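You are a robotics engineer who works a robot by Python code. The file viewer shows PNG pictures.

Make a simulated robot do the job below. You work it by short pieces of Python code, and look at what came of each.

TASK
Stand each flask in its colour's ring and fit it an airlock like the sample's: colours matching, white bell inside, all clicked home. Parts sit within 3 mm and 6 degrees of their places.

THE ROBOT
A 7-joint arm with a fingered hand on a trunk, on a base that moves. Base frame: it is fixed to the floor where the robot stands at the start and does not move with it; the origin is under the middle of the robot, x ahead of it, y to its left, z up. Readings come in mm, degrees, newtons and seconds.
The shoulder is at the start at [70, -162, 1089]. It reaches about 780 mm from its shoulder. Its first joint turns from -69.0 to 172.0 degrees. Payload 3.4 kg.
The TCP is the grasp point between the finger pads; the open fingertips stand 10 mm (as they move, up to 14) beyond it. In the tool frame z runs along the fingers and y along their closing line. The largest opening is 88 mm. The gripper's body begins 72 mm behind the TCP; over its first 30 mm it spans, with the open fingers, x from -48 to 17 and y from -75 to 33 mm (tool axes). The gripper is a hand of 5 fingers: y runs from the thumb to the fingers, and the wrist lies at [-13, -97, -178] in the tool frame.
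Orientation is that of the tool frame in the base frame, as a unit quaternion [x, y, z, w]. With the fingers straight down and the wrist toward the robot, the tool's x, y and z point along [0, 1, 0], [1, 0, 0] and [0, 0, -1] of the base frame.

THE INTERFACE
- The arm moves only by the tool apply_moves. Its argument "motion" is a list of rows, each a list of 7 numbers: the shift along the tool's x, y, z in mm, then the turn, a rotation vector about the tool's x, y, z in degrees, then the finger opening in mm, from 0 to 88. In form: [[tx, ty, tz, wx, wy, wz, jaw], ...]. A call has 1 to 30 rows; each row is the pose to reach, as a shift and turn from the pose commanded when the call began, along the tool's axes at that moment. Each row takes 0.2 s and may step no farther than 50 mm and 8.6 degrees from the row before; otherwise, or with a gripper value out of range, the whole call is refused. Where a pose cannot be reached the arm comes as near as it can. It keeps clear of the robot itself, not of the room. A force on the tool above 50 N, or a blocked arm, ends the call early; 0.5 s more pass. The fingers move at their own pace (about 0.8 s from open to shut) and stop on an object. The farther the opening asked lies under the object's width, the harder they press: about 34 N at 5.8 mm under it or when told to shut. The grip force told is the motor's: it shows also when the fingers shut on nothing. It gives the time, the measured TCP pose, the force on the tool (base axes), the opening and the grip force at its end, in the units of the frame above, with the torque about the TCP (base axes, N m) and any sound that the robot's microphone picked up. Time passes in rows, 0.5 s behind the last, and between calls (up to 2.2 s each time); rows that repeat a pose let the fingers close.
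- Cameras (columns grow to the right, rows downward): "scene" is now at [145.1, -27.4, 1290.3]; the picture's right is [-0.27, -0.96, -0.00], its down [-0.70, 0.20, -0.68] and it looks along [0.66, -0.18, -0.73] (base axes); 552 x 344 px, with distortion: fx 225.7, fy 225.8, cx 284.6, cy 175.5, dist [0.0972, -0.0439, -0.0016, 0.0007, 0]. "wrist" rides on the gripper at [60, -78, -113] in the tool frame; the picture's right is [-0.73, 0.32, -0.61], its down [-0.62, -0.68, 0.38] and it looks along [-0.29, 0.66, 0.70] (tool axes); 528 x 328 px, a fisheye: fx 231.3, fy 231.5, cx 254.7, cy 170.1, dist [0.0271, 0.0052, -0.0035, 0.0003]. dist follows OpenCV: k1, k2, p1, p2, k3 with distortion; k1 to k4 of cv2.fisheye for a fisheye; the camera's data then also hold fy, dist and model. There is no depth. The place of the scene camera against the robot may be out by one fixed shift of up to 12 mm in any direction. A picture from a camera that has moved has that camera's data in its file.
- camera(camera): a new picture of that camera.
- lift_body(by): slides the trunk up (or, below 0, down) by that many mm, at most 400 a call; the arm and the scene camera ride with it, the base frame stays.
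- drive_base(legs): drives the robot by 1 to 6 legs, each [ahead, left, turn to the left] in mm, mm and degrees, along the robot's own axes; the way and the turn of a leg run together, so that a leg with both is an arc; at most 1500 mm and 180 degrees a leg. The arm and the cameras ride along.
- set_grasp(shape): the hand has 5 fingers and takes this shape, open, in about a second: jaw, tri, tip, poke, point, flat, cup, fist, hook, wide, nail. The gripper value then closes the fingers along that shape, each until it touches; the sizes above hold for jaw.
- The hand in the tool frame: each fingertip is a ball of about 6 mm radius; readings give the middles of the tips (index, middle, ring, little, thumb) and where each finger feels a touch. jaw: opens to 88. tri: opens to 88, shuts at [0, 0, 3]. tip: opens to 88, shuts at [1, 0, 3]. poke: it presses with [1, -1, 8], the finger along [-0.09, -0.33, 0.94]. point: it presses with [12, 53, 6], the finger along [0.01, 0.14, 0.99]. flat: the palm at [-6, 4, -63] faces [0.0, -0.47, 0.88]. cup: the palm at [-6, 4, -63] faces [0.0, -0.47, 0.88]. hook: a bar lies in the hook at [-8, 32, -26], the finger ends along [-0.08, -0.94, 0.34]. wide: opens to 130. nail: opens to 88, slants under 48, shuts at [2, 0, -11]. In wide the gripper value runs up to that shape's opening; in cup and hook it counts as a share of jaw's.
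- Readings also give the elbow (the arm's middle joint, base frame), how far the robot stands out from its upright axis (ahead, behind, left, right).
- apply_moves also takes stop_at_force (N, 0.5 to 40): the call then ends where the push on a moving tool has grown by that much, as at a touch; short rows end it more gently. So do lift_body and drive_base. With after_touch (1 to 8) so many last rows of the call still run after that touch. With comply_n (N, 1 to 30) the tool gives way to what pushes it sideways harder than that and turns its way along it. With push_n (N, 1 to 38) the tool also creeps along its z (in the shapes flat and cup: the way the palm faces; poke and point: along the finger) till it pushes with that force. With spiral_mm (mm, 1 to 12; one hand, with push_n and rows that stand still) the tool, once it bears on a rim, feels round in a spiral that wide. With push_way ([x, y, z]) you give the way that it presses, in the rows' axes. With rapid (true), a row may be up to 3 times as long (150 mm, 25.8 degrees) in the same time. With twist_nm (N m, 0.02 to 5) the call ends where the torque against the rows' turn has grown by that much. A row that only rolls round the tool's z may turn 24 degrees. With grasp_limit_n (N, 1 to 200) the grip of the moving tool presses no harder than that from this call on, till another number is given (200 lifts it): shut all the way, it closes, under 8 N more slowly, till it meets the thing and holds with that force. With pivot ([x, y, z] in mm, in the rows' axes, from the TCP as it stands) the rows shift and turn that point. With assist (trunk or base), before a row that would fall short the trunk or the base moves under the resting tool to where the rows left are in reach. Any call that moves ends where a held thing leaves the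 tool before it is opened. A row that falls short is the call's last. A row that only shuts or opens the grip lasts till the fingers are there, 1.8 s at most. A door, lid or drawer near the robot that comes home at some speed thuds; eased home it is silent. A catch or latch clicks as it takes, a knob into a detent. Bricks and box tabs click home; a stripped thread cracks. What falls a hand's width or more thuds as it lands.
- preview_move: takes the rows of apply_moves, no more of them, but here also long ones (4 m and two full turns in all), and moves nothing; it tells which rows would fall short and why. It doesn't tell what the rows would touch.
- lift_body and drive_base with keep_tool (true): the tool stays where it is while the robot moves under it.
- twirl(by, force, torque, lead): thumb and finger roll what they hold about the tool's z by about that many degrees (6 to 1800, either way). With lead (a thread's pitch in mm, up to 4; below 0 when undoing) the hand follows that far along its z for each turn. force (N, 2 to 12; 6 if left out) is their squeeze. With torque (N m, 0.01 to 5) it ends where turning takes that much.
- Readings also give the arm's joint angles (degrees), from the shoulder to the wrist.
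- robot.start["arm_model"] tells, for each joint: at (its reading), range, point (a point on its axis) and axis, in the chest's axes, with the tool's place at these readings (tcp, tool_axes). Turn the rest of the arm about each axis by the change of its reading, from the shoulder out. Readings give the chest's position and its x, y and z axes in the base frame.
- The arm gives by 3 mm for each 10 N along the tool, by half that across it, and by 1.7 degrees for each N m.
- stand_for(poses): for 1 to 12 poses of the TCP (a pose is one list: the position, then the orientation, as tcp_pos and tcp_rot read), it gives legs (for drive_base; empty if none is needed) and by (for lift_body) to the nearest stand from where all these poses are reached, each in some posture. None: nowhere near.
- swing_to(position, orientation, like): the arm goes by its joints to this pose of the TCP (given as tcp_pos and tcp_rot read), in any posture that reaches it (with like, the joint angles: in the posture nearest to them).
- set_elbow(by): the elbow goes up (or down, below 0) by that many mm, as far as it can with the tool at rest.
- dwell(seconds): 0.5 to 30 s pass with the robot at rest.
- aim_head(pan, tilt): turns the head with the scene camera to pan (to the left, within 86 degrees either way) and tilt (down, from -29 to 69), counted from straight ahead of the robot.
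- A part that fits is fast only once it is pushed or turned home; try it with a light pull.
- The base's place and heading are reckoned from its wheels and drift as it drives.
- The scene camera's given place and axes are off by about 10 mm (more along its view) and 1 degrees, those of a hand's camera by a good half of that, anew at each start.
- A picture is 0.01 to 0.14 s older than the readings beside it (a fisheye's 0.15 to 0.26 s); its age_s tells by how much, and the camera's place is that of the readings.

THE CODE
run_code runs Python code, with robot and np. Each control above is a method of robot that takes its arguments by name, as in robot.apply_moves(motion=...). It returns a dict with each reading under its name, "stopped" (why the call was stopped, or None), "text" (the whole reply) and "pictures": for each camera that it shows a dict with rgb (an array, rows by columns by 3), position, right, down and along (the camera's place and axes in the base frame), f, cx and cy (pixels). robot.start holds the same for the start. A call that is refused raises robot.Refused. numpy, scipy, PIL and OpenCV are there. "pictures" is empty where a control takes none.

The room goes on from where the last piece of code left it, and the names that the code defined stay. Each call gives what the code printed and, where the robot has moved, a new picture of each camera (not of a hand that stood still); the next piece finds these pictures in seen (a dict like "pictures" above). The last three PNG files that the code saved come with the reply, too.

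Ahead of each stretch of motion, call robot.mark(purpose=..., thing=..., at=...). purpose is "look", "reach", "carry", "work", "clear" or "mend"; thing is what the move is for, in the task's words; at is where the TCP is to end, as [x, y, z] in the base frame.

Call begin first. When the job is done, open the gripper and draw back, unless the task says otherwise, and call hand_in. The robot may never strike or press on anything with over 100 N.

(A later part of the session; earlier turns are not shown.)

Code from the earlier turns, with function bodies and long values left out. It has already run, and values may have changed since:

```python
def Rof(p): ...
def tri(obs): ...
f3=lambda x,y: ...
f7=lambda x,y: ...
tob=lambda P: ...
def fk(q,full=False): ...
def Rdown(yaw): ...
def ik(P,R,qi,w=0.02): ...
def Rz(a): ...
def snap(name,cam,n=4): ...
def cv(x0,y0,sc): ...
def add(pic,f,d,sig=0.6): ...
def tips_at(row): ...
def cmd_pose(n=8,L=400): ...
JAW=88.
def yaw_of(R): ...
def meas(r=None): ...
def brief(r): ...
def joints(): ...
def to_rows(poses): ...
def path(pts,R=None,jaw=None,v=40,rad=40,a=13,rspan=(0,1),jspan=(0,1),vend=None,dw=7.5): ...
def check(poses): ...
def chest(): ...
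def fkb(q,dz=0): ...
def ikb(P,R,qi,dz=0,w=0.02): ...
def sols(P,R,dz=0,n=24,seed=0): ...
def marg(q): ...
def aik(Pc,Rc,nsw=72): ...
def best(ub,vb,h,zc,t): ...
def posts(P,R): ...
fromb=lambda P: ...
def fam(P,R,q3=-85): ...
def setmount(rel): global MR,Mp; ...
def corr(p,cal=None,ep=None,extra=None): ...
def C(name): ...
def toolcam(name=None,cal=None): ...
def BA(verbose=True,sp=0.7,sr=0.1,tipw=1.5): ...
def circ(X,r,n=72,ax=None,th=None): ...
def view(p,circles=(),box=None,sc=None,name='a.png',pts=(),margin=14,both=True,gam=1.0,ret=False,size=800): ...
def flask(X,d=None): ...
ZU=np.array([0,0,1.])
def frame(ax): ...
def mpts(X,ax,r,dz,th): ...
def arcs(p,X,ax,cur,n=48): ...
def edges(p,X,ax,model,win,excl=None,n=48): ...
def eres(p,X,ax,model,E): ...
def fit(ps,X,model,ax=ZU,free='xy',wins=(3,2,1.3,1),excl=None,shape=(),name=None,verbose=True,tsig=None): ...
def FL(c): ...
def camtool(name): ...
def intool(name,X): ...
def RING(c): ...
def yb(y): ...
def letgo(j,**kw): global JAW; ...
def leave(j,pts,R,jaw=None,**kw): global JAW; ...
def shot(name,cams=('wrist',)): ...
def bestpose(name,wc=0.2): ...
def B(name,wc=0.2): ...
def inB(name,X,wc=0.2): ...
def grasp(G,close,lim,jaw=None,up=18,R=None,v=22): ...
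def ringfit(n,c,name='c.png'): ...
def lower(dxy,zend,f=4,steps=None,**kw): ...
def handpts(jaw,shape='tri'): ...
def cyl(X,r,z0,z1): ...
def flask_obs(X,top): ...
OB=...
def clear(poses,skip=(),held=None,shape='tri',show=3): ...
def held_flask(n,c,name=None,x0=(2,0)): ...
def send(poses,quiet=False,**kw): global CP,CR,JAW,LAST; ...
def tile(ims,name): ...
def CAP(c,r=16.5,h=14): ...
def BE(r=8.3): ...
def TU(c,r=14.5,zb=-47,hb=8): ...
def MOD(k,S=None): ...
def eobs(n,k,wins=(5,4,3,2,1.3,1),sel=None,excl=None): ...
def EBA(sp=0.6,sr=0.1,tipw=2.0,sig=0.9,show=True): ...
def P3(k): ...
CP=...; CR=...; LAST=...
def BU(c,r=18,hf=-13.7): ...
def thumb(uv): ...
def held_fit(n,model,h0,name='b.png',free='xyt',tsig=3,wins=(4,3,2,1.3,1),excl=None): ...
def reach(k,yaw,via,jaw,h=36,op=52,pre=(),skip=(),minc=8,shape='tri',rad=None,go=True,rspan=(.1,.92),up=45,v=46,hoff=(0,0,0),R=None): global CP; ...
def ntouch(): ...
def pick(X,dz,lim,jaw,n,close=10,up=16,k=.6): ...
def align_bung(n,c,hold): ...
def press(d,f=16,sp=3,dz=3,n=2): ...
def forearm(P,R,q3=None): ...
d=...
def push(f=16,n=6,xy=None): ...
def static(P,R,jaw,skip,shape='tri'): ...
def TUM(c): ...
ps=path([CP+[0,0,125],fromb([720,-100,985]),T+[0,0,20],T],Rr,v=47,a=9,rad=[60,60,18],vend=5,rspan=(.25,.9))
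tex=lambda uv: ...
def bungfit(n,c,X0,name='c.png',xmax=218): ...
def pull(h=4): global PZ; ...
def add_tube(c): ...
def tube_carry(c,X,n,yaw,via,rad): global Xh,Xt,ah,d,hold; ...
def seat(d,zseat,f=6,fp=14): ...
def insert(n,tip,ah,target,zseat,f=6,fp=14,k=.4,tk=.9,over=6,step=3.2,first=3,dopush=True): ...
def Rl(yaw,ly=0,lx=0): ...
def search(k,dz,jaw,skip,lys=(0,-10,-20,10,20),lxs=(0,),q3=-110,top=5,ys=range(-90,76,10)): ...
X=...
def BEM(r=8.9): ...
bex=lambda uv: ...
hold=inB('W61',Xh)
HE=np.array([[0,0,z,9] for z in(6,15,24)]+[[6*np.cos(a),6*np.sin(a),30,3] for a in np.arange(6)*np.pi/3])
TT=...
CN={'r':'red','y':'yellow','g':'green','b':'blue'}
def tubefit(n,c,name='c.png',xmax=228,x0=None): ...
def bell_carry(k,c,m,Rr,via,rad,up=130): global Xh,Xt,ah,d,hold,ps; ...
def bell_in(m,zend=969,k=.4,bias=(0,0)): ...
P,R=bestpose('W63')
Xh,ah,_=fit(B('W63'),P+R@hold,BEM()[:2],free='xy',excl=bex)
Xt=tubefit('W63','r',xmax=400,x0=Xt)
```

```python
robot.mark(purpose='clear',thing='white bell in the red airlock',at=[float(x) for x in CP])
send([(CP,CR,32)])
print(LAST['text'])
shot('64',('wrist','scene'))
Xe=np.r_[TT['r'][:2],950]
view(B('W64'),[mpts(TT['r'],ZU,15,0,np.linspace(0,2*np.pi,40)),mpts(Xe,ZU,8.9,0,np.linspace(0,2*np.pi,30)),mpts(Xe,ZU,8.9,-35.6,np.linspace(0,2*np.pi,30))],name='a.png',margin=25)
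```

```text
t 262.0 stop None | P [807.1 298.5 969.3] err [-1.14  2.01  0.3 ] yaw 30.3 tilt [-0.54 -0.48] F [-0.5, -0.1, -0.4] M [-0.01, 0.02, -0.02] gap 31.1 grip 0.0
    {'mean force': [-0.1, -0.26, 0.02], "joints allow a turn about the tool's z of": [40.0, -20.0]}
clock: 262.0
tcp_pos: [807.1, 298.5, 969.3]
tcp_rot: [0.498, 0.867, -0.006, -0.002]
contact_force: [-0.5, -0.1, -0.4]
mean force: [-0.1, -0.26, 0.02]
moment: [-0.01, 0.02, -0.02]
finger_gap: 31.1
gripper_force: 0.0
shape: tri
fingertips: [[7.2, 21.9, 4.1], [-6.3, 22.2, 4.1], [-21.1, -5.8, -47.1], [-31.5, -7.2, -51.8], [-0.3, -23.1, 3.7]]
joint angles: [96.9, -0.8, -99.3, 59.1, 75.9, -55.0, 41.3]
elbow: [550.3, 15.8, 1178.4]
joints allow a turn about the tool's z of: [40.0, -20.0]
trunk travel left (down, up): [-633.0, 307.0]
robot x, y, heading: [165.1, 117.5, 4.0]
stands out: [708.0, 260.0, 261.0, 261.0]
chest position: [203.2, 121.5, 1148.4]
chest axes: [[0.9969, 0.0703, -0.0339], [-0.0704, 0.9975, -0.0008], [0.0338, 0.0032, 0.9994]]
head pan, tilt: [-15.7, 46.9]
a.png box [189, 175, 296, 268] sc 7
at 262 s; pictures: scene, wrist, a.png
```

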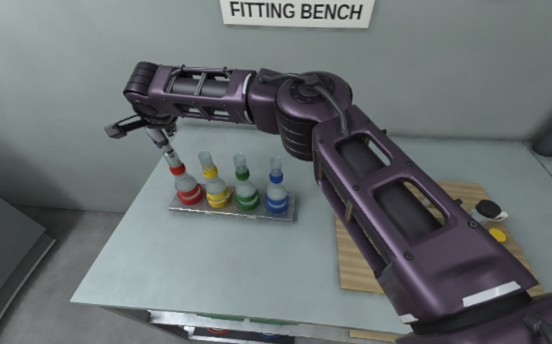

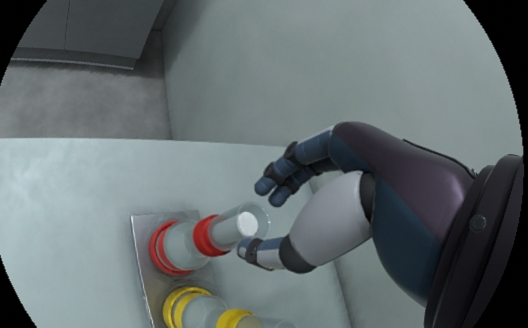

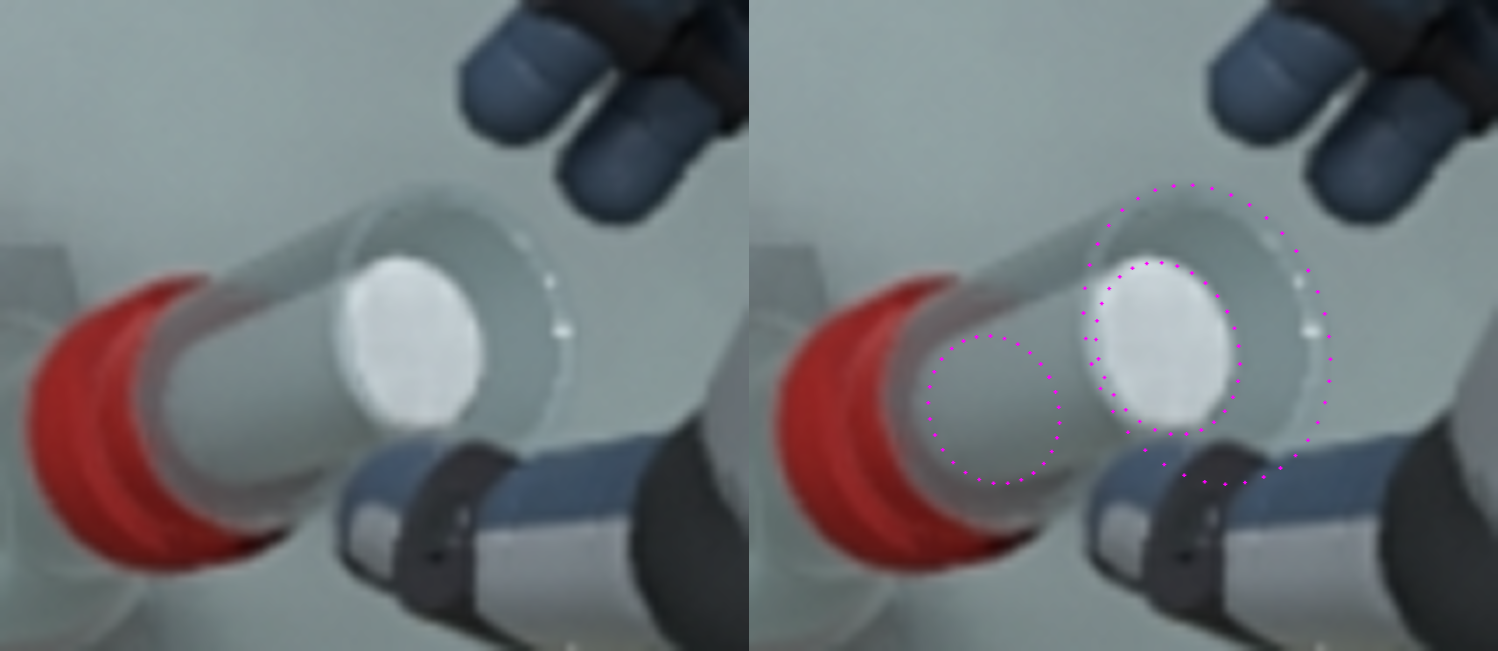

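```python
X,_,_=fit(B('W64'),Xe,BEM()[:2],free='xy',wins=(3,2,1.3,1),name='b.png');print(X)
print(tob(CP),[ (k,tob(P3(k)).round()) for k in('be2','be3','be4')])
search('be4',-2.6,32,[],ys=range(-40,50,10))
ps=reach('be4',10,[[740,130,1016],[745,-110,960],[753,-218,890]],32,h=30,op=32,go=False,rad=[30,70,70,40],up=47)
for P,R,j in ps: print(tob(P).round(),end=' ')
```

```text
fit [809.47 296.99 950.  ] tilt  n 48 med 0.14 sd [0.11 0.1 ] 
[809.47 296.99 950.  ]
[693.3  510.39 969.  ] [('be2', array([ 731., -174.,  805.])), ('be3', array([ 639., -117.,  805.])), ('be4', array([ 753., -218.,  805.]))]
be4
   (17.0, 10, 0, 0, (17, 'sample'), 27.4, [74, 84, -108, 68, 120, -21, -24])
   (14.5, 0, 10, 0, (17, 'rack'), 33.6, [72, 83, -108, 64, 136, -21, -25])
   (14.5, 10, 10, 0, (17, 'rack'), 44.1, [73, 81, -111, 56, 155, -30, -50])
   (14.0, 30, 0, 0, (14, 'sample'), 45.9, [73, 79, -110, 53, 155, -36, -71])
   (12.0, -10, 20, 0, (17, 'rack'), 36.6, [69, 84, -108, 63, 155, -19, -30])
24 rows: every row is in reach
clearance [('fl_r', 2.8, 0, [-7.0, 22.0, 3.0]), ('sample', 16.0, 23, [62.0, -82.0, -118.0]), ('be4', 23.1, 23, [7.0, 22.0, 3.0])]
[693. 510. 969.] [693. 510. 978.] [ 694.  508. 1002.] [ 698.  474. 1016.] [ 703.  429. 1016.] [ 709.  383. 1016.] [ 715.  338. 1016.] [ 720.  292. 1016.] [ 726.  246. 1016.] [ 731.  201. 1016.] [ 736.  155. 1014.] [ 740.  109. 1009.] [ 741.   64. 1001.] [742.  20. 990.] [743. -25. 980.] [744. -70. 968.] [ 746. -113.  953.] [ 748. -153.  932.] [ 751. -185.  911.] [ 752. -207.  889.] [ 753. -216.  866.] [ 753. -218.  849.] [ 753. -218.  838.] [ 753. -218.  835.]
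at 262 s; pictures: scene, wrist, b.png
```

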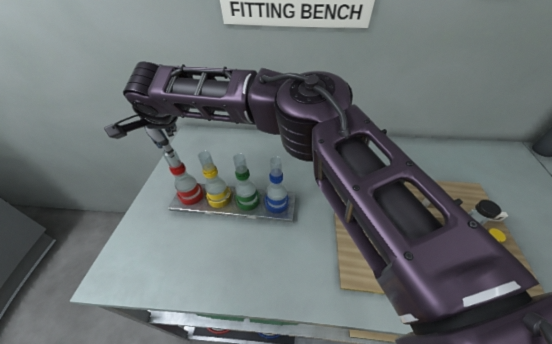

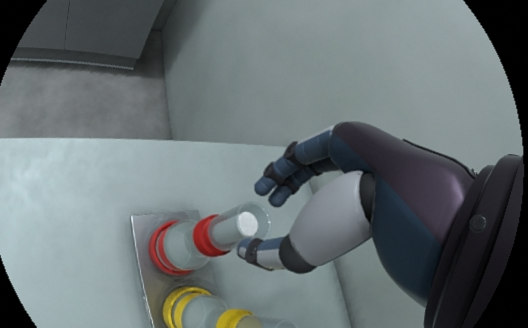

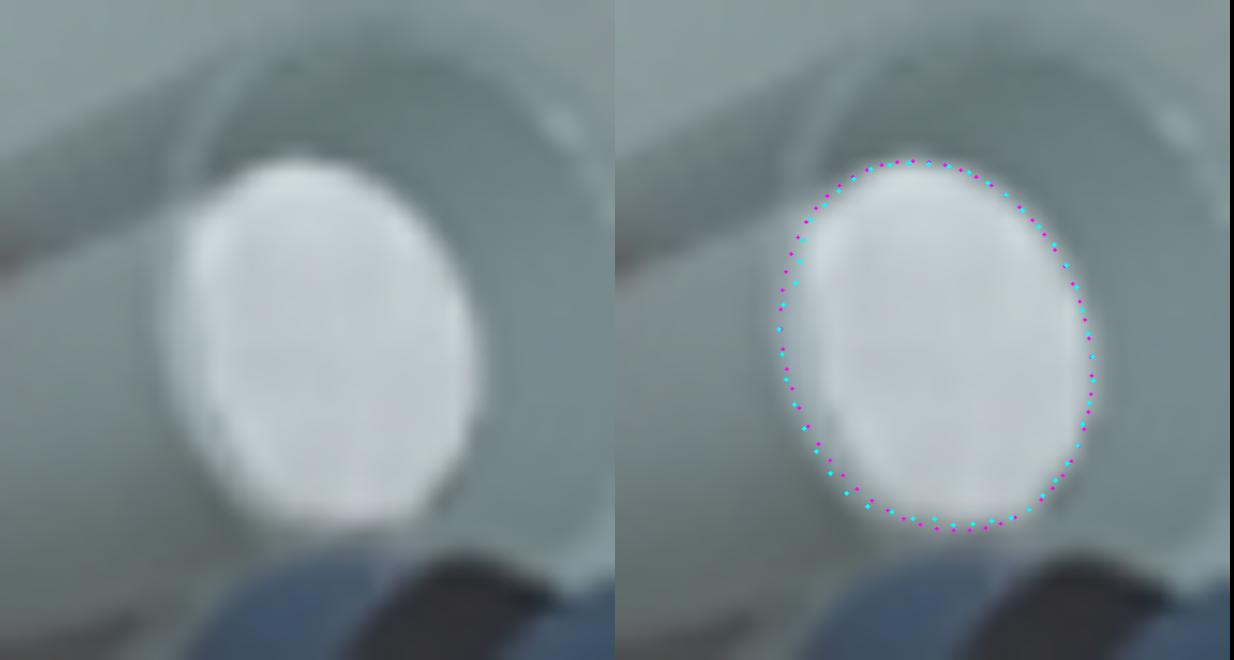

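```python
ps=ps[1:]
robot.mark(purpose='reach',thing='white bell for the yellow airlock',at=[float(x) for x in P3('be4')+[0,0,-3]])
if check(ps) and clear(ps,skip=('fl_r',))>8:
    send(ps);joints();shot('65')
    X,_,_=fit(B('W65'),P3('be4'),BEM()[:2],free='xy',wins=(5,3,2,1.3,1),name='b.png');print(X,P3('be4'),bestpose('W65',0)[0],CP)
```

```text
23 rows: every row is in reach
clearance [('sample', 16.0, 22, [62.0, -82.0, -118.0]), ('be4', 23.1, 22, [7.0, 22.0, 3.0]), ('be2', 40.2, 22, [0.0, -22.0, 2.0])]
t 267.1 stop None | P [ 658.8 -421.2  834.2] err [-2.98 -1.98 -0.79] yaw -6.2 tilt [-0.14  0.33] F [-0.6, -0.3, -0.5] M [-0.04, 0.03, 0.03] gap 31.1 grip 0.1
    {"joints allow a turn about the tool's z of": [0.0, 0.0]}
   q [75.4, 87.4, -103.1, 71.7, 110.7, -25.6, -16.3] elbow [305.6, -343.7, 1130.4] chest [202.0, 119.6, 1153.1] base [165.1, 117.5, 4.0] tips [[7.2, 21.9, 4.1], [-6.3, 22.2, 4.1], [-21.7, -6.0, -45.8], [-30.3, -7.0, -52.4], [-0.3, -23.1, 3.7]]
fit [ 662.24 -419.84  804.99] tilt  n 47 med 0.17 sd [0.1  0.15] 
[ 662.24 -419.84  804.99] [ 662.58 -419.21  804.99] [ 658.92 -421.63  834.28] [ 661.78 -419.22  834.99]
at 267 s; pictures: scene, wrist, b.png
```

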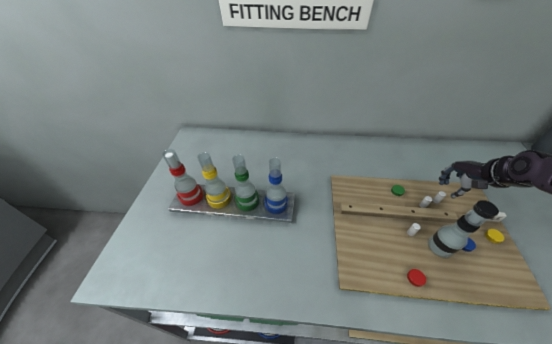

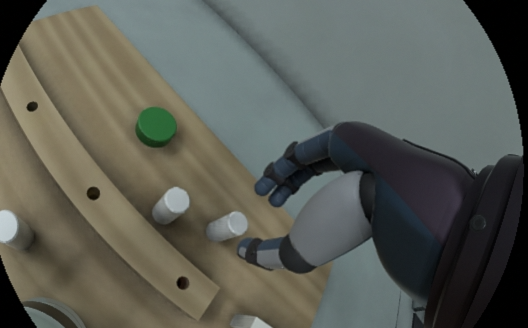

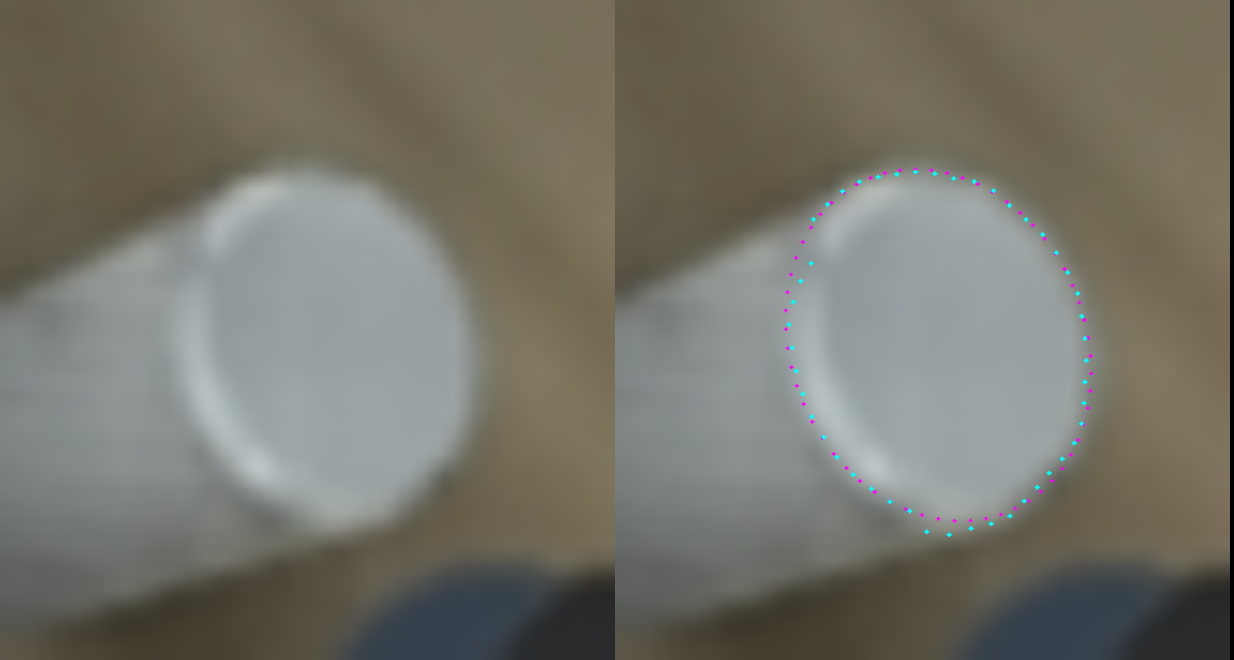

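```python
pick(X,-2.6,8,30,'W65',close=0,up=14)
print(LAST['touch'],LAST['fingertips'])
shot('66');P,R=bestpose('W66')
Xh,ah=held_fit('W66',BEM(),R.T@([*(P+R@[0,1,0])[:2],805]-P),excl=bex);hold=inB('W66',Xh);print(Xh,hold)
```

```text
5 rows: every row is in reach
t 270.7 stop None | P [ 663.1 -418.6  801.9] err [-0.05 -0.19 -0.49] yaw -6.0 tilt [-0.32  0.18] F [-0.6, -0.8, -0.8] M [0.02, -0.02, 0.0] gap 8.0 grip 8.5
    {'touch': [[6.7, 6.7, 3.9], [-5.1, 5.9, 2.9], None, None, [0.2, -9.3, 3.2]], "joints allow a turn about the tool's z of": [0.0, 0.0]}
[[6.7, 6.7, 3.9], [-5.1, 5.9, 2.9], None, None, [0.2, -9.3, 3.2]] [[8.0, 9.1, 4.1], [-7.7, 9.1, 3.2], [-21.4, -6.1, -51.9], [-30.3, -7.0, -57.5], [-0.2, -13.3, 2.7]]
fit [ 664.28 -418.48  805.  ] tilt [3.05 2.01] n 50 med 0.16 sd [0.16 0.11 0.46 0.31] 
held in tool [ 0.2   0.87 -2.89] axis in tool [2.48 2.59]
[ 664.28 -418.48  805.  ] [ 0.2   0.87 -2.89]
at 271 s; pictures: scene, wrist, b.png
```

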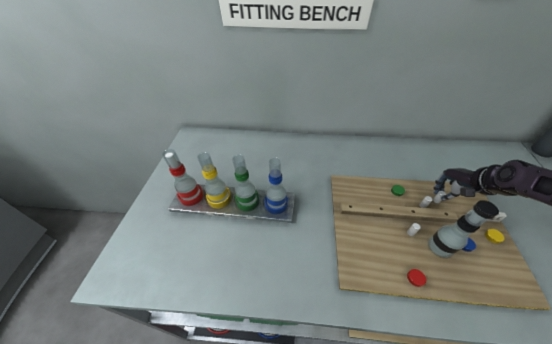

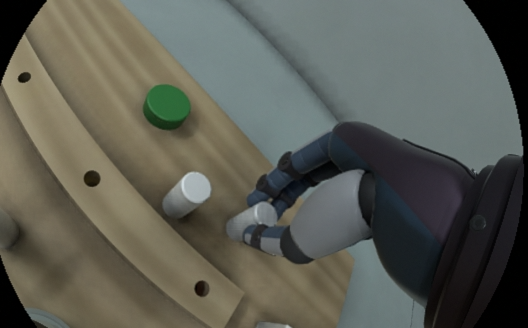

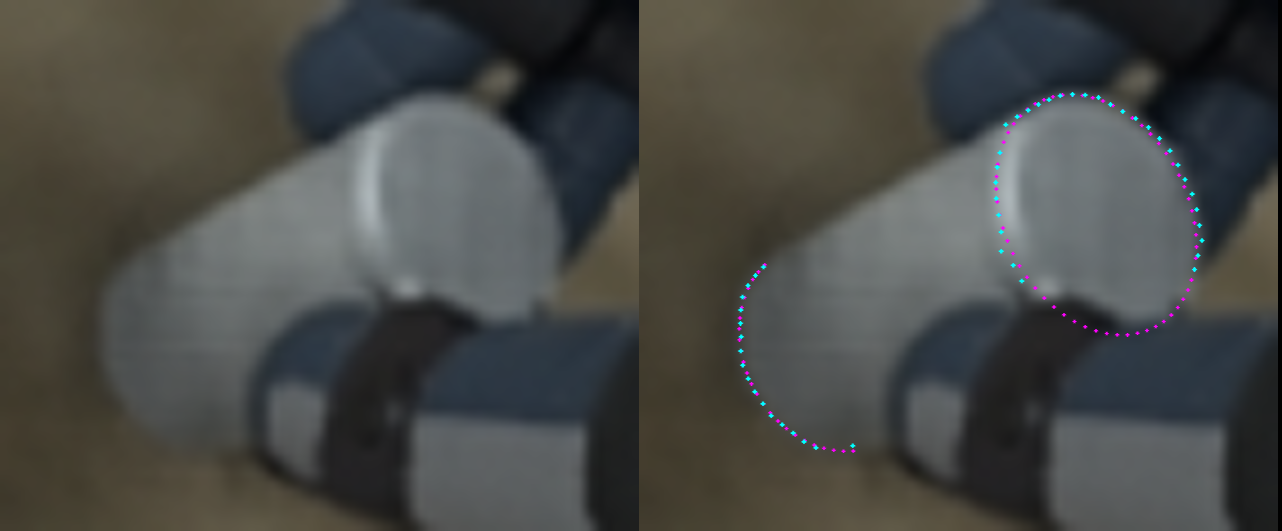

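```python
bell_carry('be4','y','W66',yb(38),[[745,130,1016]],[70,70,17],up=140)
```

```text
[783.88 216.31 997.94]
25 rows: every row is in reach
clearance [('sample', 17.2, 0, [62.0, -82.0, -118.0]), ('fl_y', 22.8, 21, [0.0, 0.0, 24.0]), ('rack', 23.8, 0, [0.0, -16.0, 2.0]), ('fl_g', 25.6, 17, [6.0, 0.0, 30.0])]
t 276.2 stop None | P [786.8 216.  998.2] err [ 2.92 -0.31  0.26] yaw 21.6 tilt [0.13 0.19] F [-0.1, 0.3, 0.2] M [-0.01, -0.03, -0.02] gap 7.5 grip 7.4
    {'touch': [[6.0, 6.0, 4.3], [-5.5, 5.5, 2.5], None, None, [0.2, -8.9, 2.8]], "joints allow a turn about the tool's z of": [70.0, -60.0]}
   q [97.7, 15.7, -93.6, 83.6, 65.4, -65.8, 57.0] elbow [552.6, -72.1, 1188.0] chest [203.0, 120.1, 1153.1] base [165.1, 117.5, 4.0] tips [[8.0, 9.1, 4.1], [-7.7, 9.1, 3.2], [-20.5, -3.8, -54.8], [-30.9, -4.9, -59.6], [-0.2, -13.3, 2.7]]
fit [ 787.71  216.76 1001.4 ] tilt [2.85 1.92] n 51 med 0.15 sd [0.18 0.15 0.42 0.34] 
[-0.26  1.12 -2.89]
fit [783.69 214.84 957.3 ] tilt  n 63 med 0.23 sd [0.14 0.16] 
pose [787.24 216.66 998.64] cmd [783.88 216.31 997.94] tip [785.94 215.57 965.86] shift [-2.25 -0.73 -8.56]
at 276 s; pictures: scene, wrist, b.png, c.png
```

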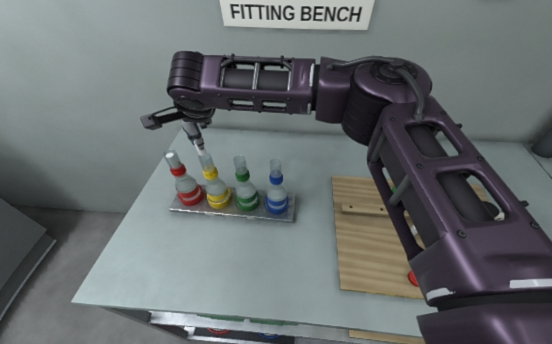

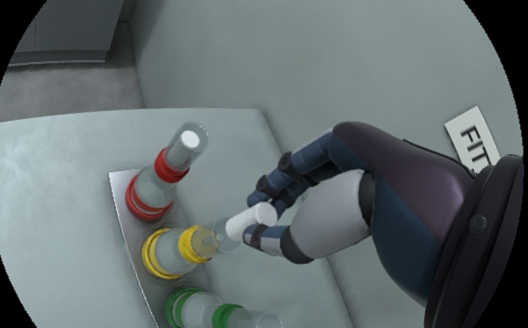

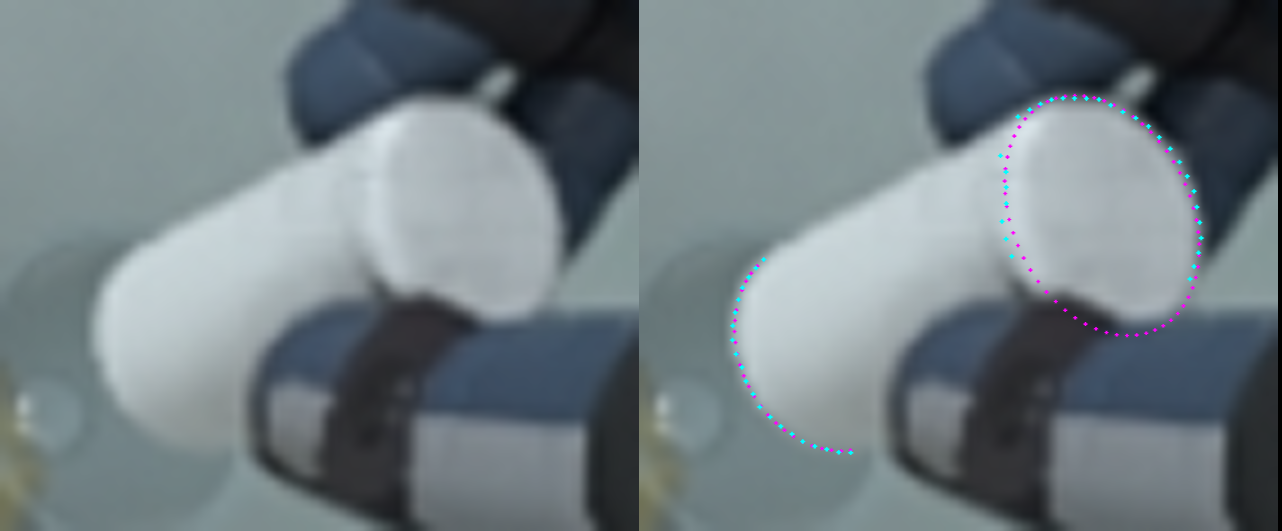

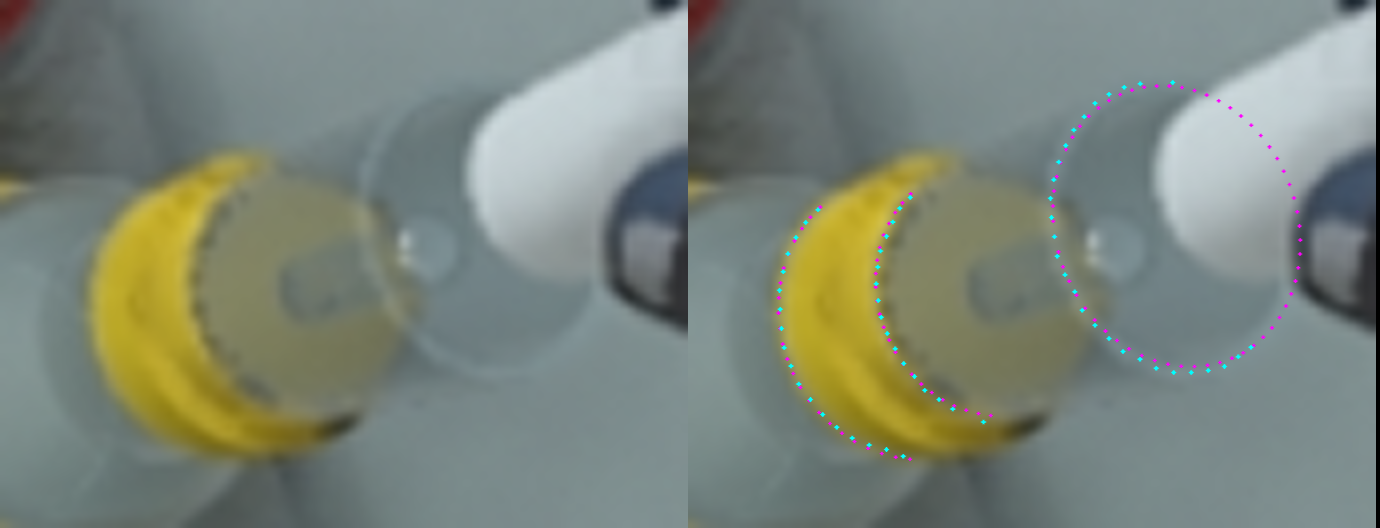

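```python
insert('W67',Xh-ah*35.6,ah,Xt,969.5,f=2.5,over=0,step=4.5,first=4,dopush=False,tk=.8)
shot('68');P,R=bestpose('W68')
Xh,ah,_=fit(B('W68'),P+R@hold,BEM()[:2],free='xy',wins=(4,3,2,1.3,1),name='b.png',excl=bex);print(Xh,Xt,inB('W68',Xh))
```

```text
shift [-2.2  -1.46] turn [ 1.53 -2.28  0.  ]
t 278.7 stop None | P [782.8 216.8 970. ] err [1.12 1.95 0.5 ] yaw 21.6 tilt [1.89 1.35] F [0.3, 0.9, -0.2] M [-0.02, 0.01, 0.02] gap 8.2 grip 8.1
    {'touch': [[5.8, 6.5, 3.1], [-5.3, 4.7, 3.7], None, None, [0.5, -9.1, 2.9]], "joints allow a turn about the tool's z of": [70.0, -70.0]}
z 970.0 expected 969.5 HEARD None
fit [783.8  215.64 972.76] tilt  n 31 med 0.25 sd [0.18 0.12] 
[783.8  215.64 972.76] [783.69 214.84 957.3 ] [-0.13  1.02 -2.89]
at 279 s; pictures: scene, wrist, b.png
```

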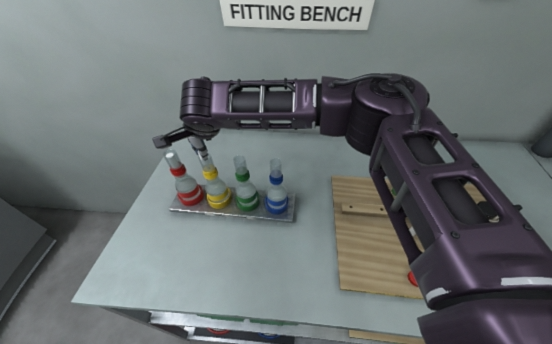

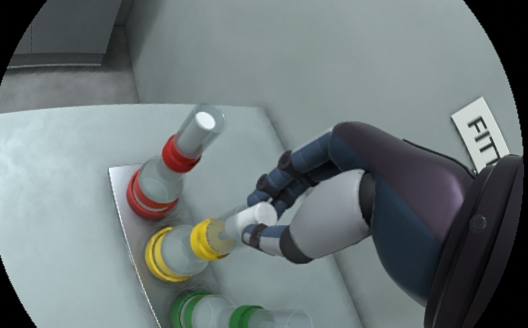

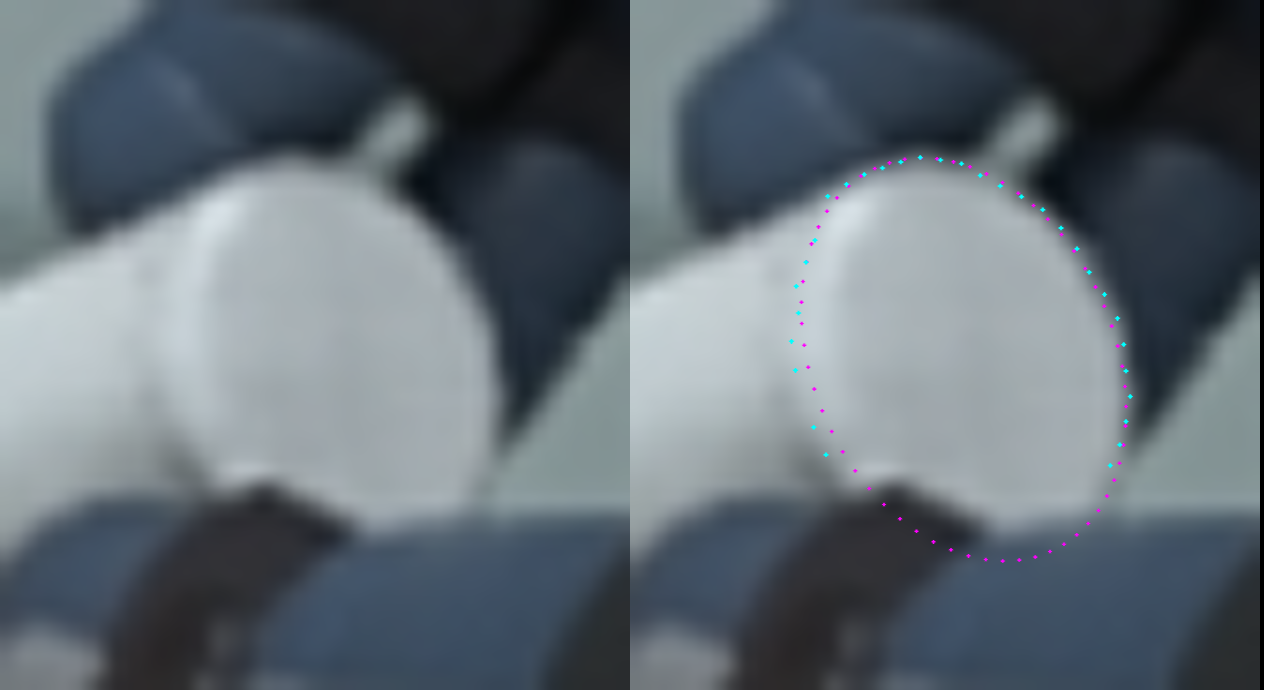

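```python
def bell_drop(c,n):
    robot.mark(purpose='clear',thing='white bell in the %s airlock'%CN[c],at=[float(x) for x in CP])
    send([(CP,CR,32)]);print(LAST.get('heard'));shot(n)
    X,_,_=fit(B('W'+n),np.r_[Xt[:2],950],BEM()[:2],free='xy',wins=(3,2,1.3,1),name='b.png',excl=thumb);print('bell',X,'tube',Xt)
bell_drop('y','69')
search('be2',-2.6,32,[],ys=range(-90,50,5),top=8)
search('be3',-3,32,[],ys=range(-90,76,5),lys=(0,-10,-15,-20,10,20),top=8)
```

```text
t 280.2 stop None | P [782.7 216.8 969.9] err [1.02 1.95 0.4 ] yaw 21.6 tilt [1.89 1.35] F [-0.6, -0.1, 0.7] M [-0.01, 0.03, -0.01] gap 30.9 grip 0.0
    {'mean force': [0.09, 0.01, 0.06], "joints allow a turn about the tool's z of": [70.0, -70.0]}
None
fit [785.58 215.14 950.  ] tilt  n 37 med 0.09 sd [0.11 0.15] 
bell [785.58 215.14 950.  ] tube [783.69 214.84 957.3 ]
be2
   (13.0, -75, 0, 0, (13, 'rack'), 42.1, [81, 72, -111, 84, 53, -75, 123])
   (11.5, -80, 10, 0, (14, 'rack'), 31.9, [79, 75, -110, 89, 47, -72, 137])
   (11.0, -70, 0, 0, (11, 'rack'), 38.1, [81, 73, -111, 86, 51, -72, 120])
   (10.0, -65, 0, 0, (10, 'rack'), 33.8, [79, 75, -109, 87, 49, -70, 117])
   (9.5, -85, 10, 0, (12, 'rack'), 35.8, [79, 73, -109, 88, 50, -75, 140])
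   (9.5, -75, 10, 0, (12, 'rack'), 27.4, [80, 76, -111, 91, 45, -69, 134])
   (9.0, -60, 0, 0, (9, 'rack'), 29.8, [80, 76, -110, 89, 47, -67, 114])
   (8.5, -70, 10, 0, (11, 'rack'), 21.7, [78, 78, -109, 92, 43, -66, 130])
be3
   (13.0, 15, -20, 0, (18, 'rack'), 51.7, [72, 93, -112, 120, 13, -47, 69])
   (12.25, 0, -15, 0, (16, 'rack'), 55.6, [75, 91, -113, 120, 19, -55, 80])
   (12.25, 5, -15, 0, (16, 'sample'), 50.3, [67, 93, -106, 119, 17, -50, 76])
   (12.0, 10, -20, 0, (17, 'rack'), 57.2, [59, 92, -99, 120, 14, -52, 73])
   (12.0, 20, -20, 0, (17, 'sample'), 46.1, [68, 94, -109, 119, 11, -42, 66])
   (11.0, 5, -20, 0, (16, 'rack'), 61.9, [55, 90, -95, 121, 15, -57, 76])
   (10.25, 10, -15, 0, (14, 'sample'), 44.9, [75, 94, -114, 119, 17, -45, 72])
   (10.0, -10, -20, 0, (15, 'rack'), 69.8, [75, 86, -113, 120, 22, -70, 86])
at 280 s; pictures: scene, wrist, b.png
```

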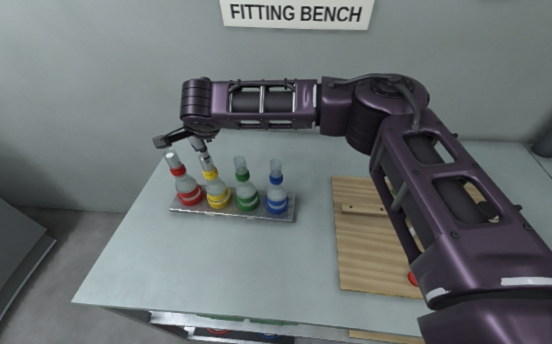

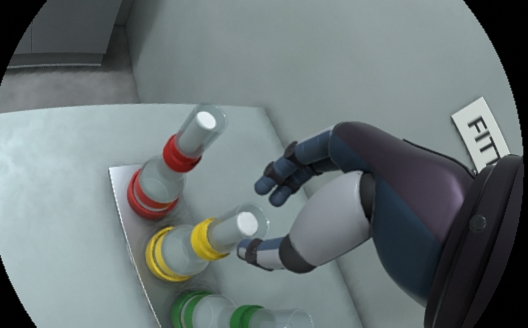

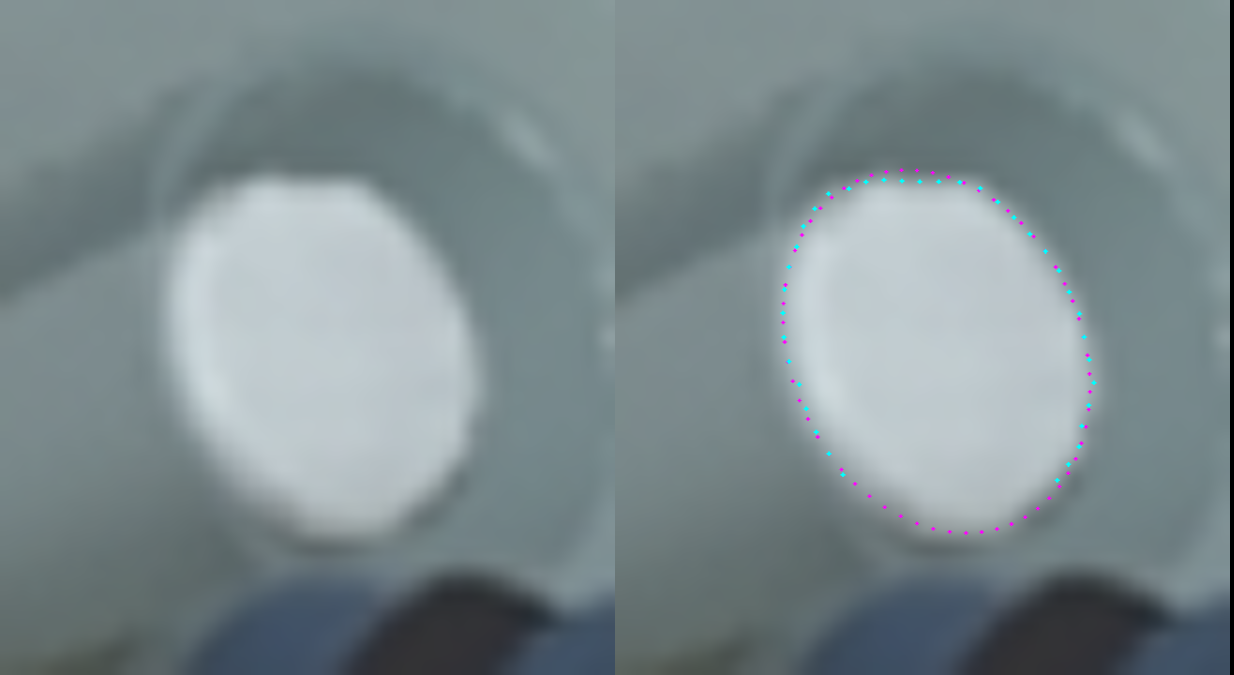

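```python
print(TUM('y'))
Xt2,_,_=fit(B('W69'),Xt,TUM('y')[:2]+[(18,-65.3,'near','yi',.2)],free='xy',wins=(3,2,1.3,1),name='c.png',excl=lambda uv:(uv[0]>236 and uv[1]>234));print(Xt2)
Xb,ab,_=fit(B('W69'),np.r_[785.5,215,950],BEM(),free='xyt',wins=(3,2,1.3,1),name='b.png',excl=lambda uv:(uv[0]>236 and uv[1]>235),tsig=3);print(Xb,np.degrees(ab))
Xb,ab,_=fit([B('W64'),B('W67'),B('W69')],np.r_[809.4,297,950],BEM()[:2],free='xyz',wins=(4,3,2,1.3,1),name='a.png');print(Xb)
```

```text
[(13.77188490823447, 0, 'all', 'ridge'), (14.54131606164118, -42.033527391346894, 'near', 'yo', 0.2), (14.54131606164118, -51.317821335265826, 'near', 'yi', 0.2)]
fit [784.14 214.7  957.3 ] tilt  n 61 med 0.13 sd [0.09 0.1 ] 
[784.14 214.7  957.3 ]
fit [785.62 215.28 950.  ] tilt [1.61 0.23] n 67 med 0.18 sd [0.14 0.12 0.41 0.35] 
[785.62 215.28 950.  ] [ 1.61  0.23 57.27]
fit [808.77 297.16 950.96] tilt  n 130 med 0.29 sd [0.26 0.1  0.3 ] 
[808.77 297.16 950.96]
at 280 s; pictures: c.png, b.png, a.png
```

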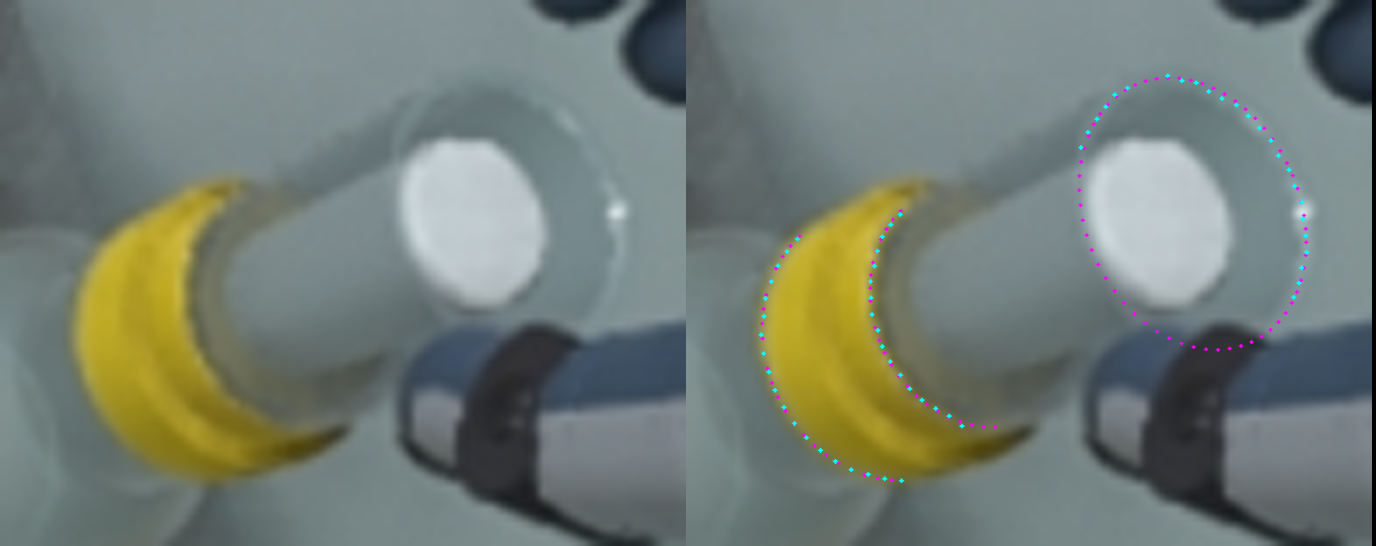

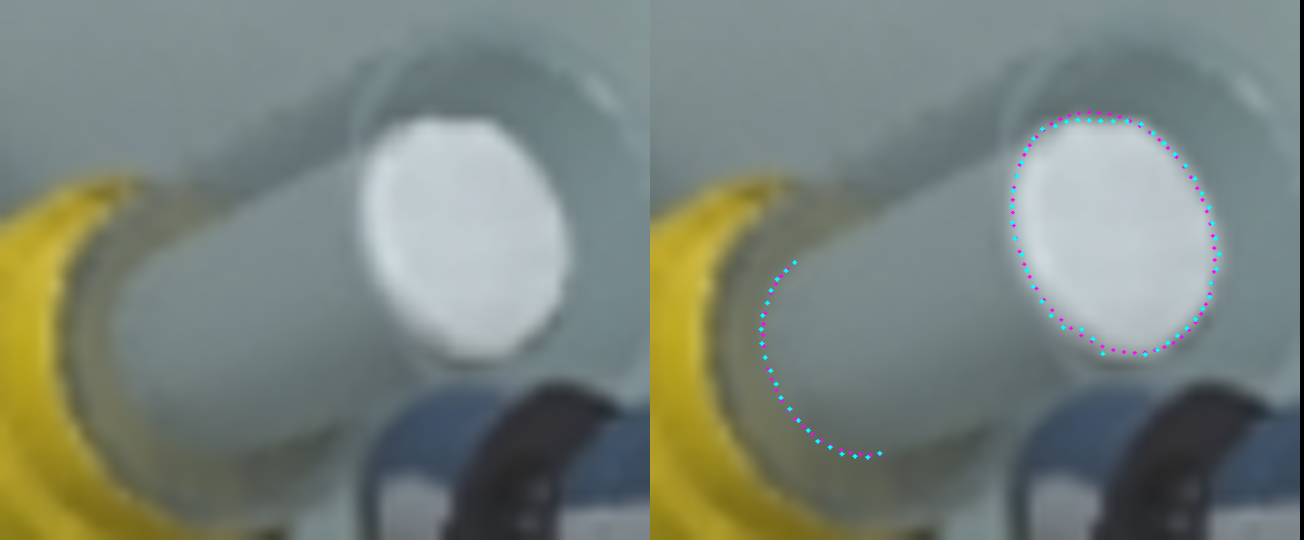

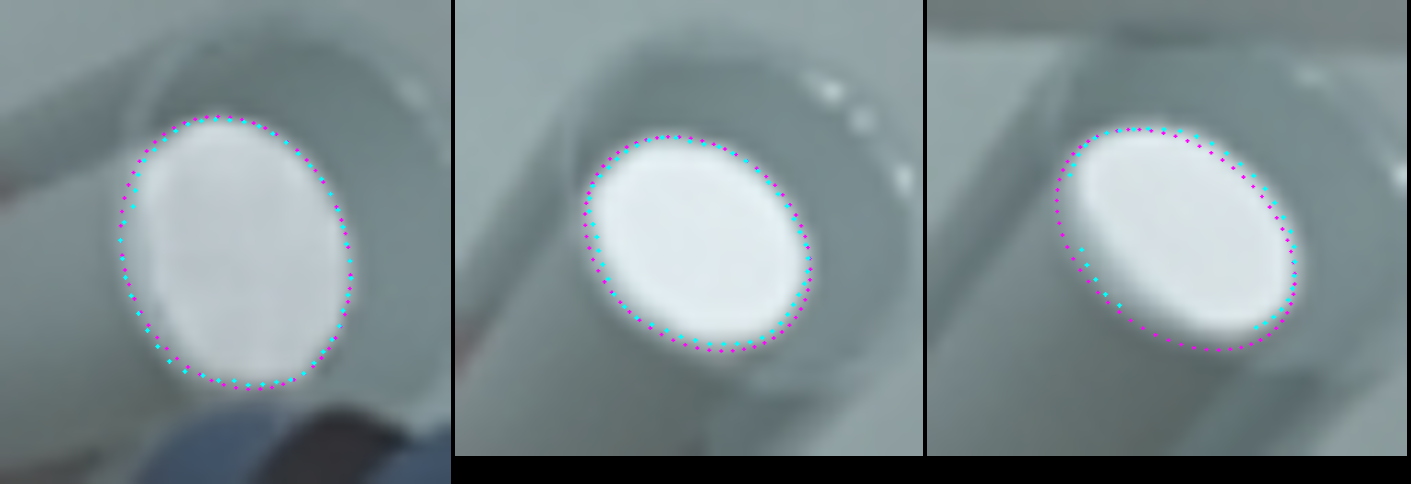

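```python
ps=reach('be2',-70,[[740,130,1016],[740,-90,965],[731,-174,895]],32,h=30,op=32,go=False,rad=[30,70,70,40],up=47,rspan=(.12,.85))[1:]
print(clear(ps,skip=('fl_y',)))
for P,R,j in ps[8:]: print(tob(P).round(),forearm(P,R,-100),forearm(P,R,-115)[0])
```

```text
26 rows: every row is in reach
clearance [('fl_y', 4.0, 0, [-7.0, 22.0, 3.0]), ('be2', 23.1, 25, [7.0, 22.0, 3.0]), ('rack', 40.6, 25, [0.0, -22.0, 2.0])]
clearance [('be2', 23.1, 24, [7.0, 22.0, 3.0]), ('rack', 40.6, 24, [0.0, -22.0, 2.0]), ('fl_r', 46.3, 0, [8.0, 27.0, -6.0])]
23.147881419690464
[ 729.  194. 1016.] (219.0, array([ 106.,   48., -100.,  111.,   60.,  -81.,   86.])) 256.1
[ 734.  159. 1015.] (211.6, array([ 106.,   52., -100.,  112.,   60.,  -85.,   89.])) 249.2
[ 738.  124. 1011.] (204.6, array([ 105.,   56., -100.,  112.,   59.,  -88.,   92.])) 238.8
[ 740.   89. 1006.] (198.2, array([ 105.,   60., -100.,  113.,   58.,  -90.,   95.])) 227.4
[740.  54. 998.] (192.3, array([ 104.,   63., -100.,  112.,   58.,  -93.,   98.])) 215.6
[740.  20. 990.] (185.9, array([ 102.,   66., -100.,  112.,   57.,  -94.,  100.])) 206.5
[740. -15. 982.] (178.9, array([101.,  70., -99., 110.,  56., -96., 102.])) 194.6
[740. -49. 973.] (170.6, array([ 99.,  72., -99., 107.,  55., -97., 104.])) 184.1
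[739. -83. 961.] (160.9, array([  98.,   74., -100.,  104.,   55.,  -97.,  107.])) 170.4
[ 737. -114.  943.] (146.7, array([  96.,   76., -101.,  100.,   55.,  -96.,  110.])) 152.8
[ 734. -141.  922.] (127.6, array([  92.,   77., -100.,   97.,   54.,  -94.,  112.])) 132.4
[ 732. -161.  900.] (107.5, array([  88.,   79., -100.,   95.,   53.,  -89.,  111.])) 111.0
[ 731. -171.  878.] (88.6, array([  85.,   79., -101.,   93.,   52.,  -85.,  112.])) 92.0
[ 731. -174.  859.] (74.1, array([  82.,   78., -101.,   92.,   51.,  -82.,  114.])) 77.2
[ 731. -174.  846.] (64.5, array([  80.,   77., -101.,   90.,   51.,  -80.,  115.])) 67.7
[ 731. -174.  838.] (58.4, array([  78.,   77., -100.,   90.,   50.,  -79.,  115.])) 62.5
[ 731. -174.  835.] (56.4, array([ 77.,  76., -99.,  89.,  50., -79., 116.])) 60.5
at 280 s; pictures: scene, wrist
```

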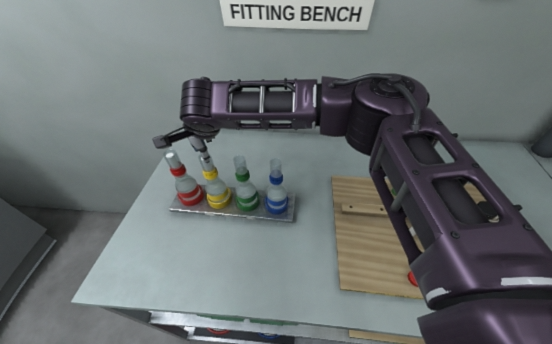

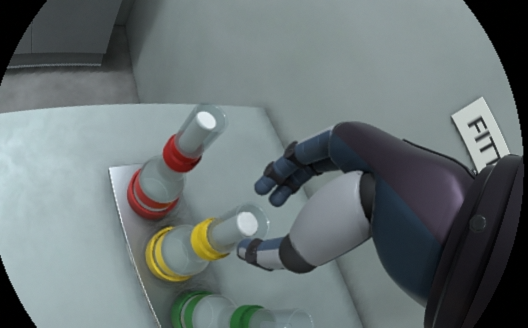

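```python
am=robot.start['arm_model'];print([j['range'] for j in (am['joints'] if isinstance(am,dict) and 'joints' in am else [])] or am)
ps=reach('be2',-68,[[740,130,1016],[740,-90,960],[731,-174,890]],32,h=30,op=32,go=False,rad=[30,70,70,40],up=47,rspan=(.2,.93))[1:]
fs=[forearm(P,R,-100) for P,R,j in ps];print(min(f[0] for f in fs),[int(f[1][5]) for f in fs])
robot.mark(purpose='reach',thing='white bell for the green airlock',at=[float(x) for x in P3('be2')+[0,0,-3]])
if check(ps) and clear(ps,skip=('fl_y',))>8 and min(marg(f[1]) for f in fs)>2:
    send(ps);joints();shot('70')
    X,_,_=fit(B('W70'),P3('be2'),BEM()[:2],free='xy',wins=(5,3,2,1.3,1),name='b.png');print(X,P3('be2'),bestpose('W70',0)[0],CP)
```

```text
{'at': [139.56, 4.62, -95.33, 119.28, -81.02, 80.17, -66.72], 'range': [[-66.0, 170.0], [-23.0, 147.0], [-147.0, 147.0], [2.0, 144.0], [-164.0, 164.0], [-81.0, 81.0], [-172.0, 172.0]], 'point': [[69.6, -94.4, -8.9], [69.6, -161.0, -8.9], [129.4, -168.4, 61.5], [272.7, -157.4, 225.6], [273.0, -70.0, 213.5], [235.9, 90.7, 147.6], [269.0, 90.7, 103.7]], 'axis': [[0.0, -1.0, 0.0006], [0.7614, -0.0004, -0.6483], [0.6462, -0.08, 0.759], [-0.7532, 0.093, 0.6511], [-0.209, 0.9048, -0.371], [-0.7335, -0.3959, -0.5524], [0.6015, 0.0001, -0.7988]], 'slides': [False, False, False, False, False, False, False], 'tcp': [332.7, 103.3, -30.2], 'tool_axes': [[-0.0007, 1.0, -0.0004], [1.0, 0.0007, -0.0003], [-0.0003, -0.0004, -1.0]]}
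26 rows: every row is in reach
clearance [('fl_y', 4.0, 0, [-7.0, 22.0, 3.0]), ('be2', 23.1, 25, [7.0, 22.0, 3.0]), ('rack', 40.4, 25, [0.0, -22.0, 2.0])]
55.4 [-60, -60, -61, -61, -60, -62, -66, -69, -73, -76, -79, -82, -84, -86, -87, -88, -89, -88, -87, -86, -84, -81, -79, -78, -78]
25 rows: every row is in reach
clearance [('be2', 23.1, 24, [7.0, 22.0, 3.0]), ('rack', 40.4, 24, [0.0, -22.0, 2.0]), ('sample', 45.2, 24, [-33.0, -50.0, -125.0])]
at 280 s; pictures: scene, wrist
```

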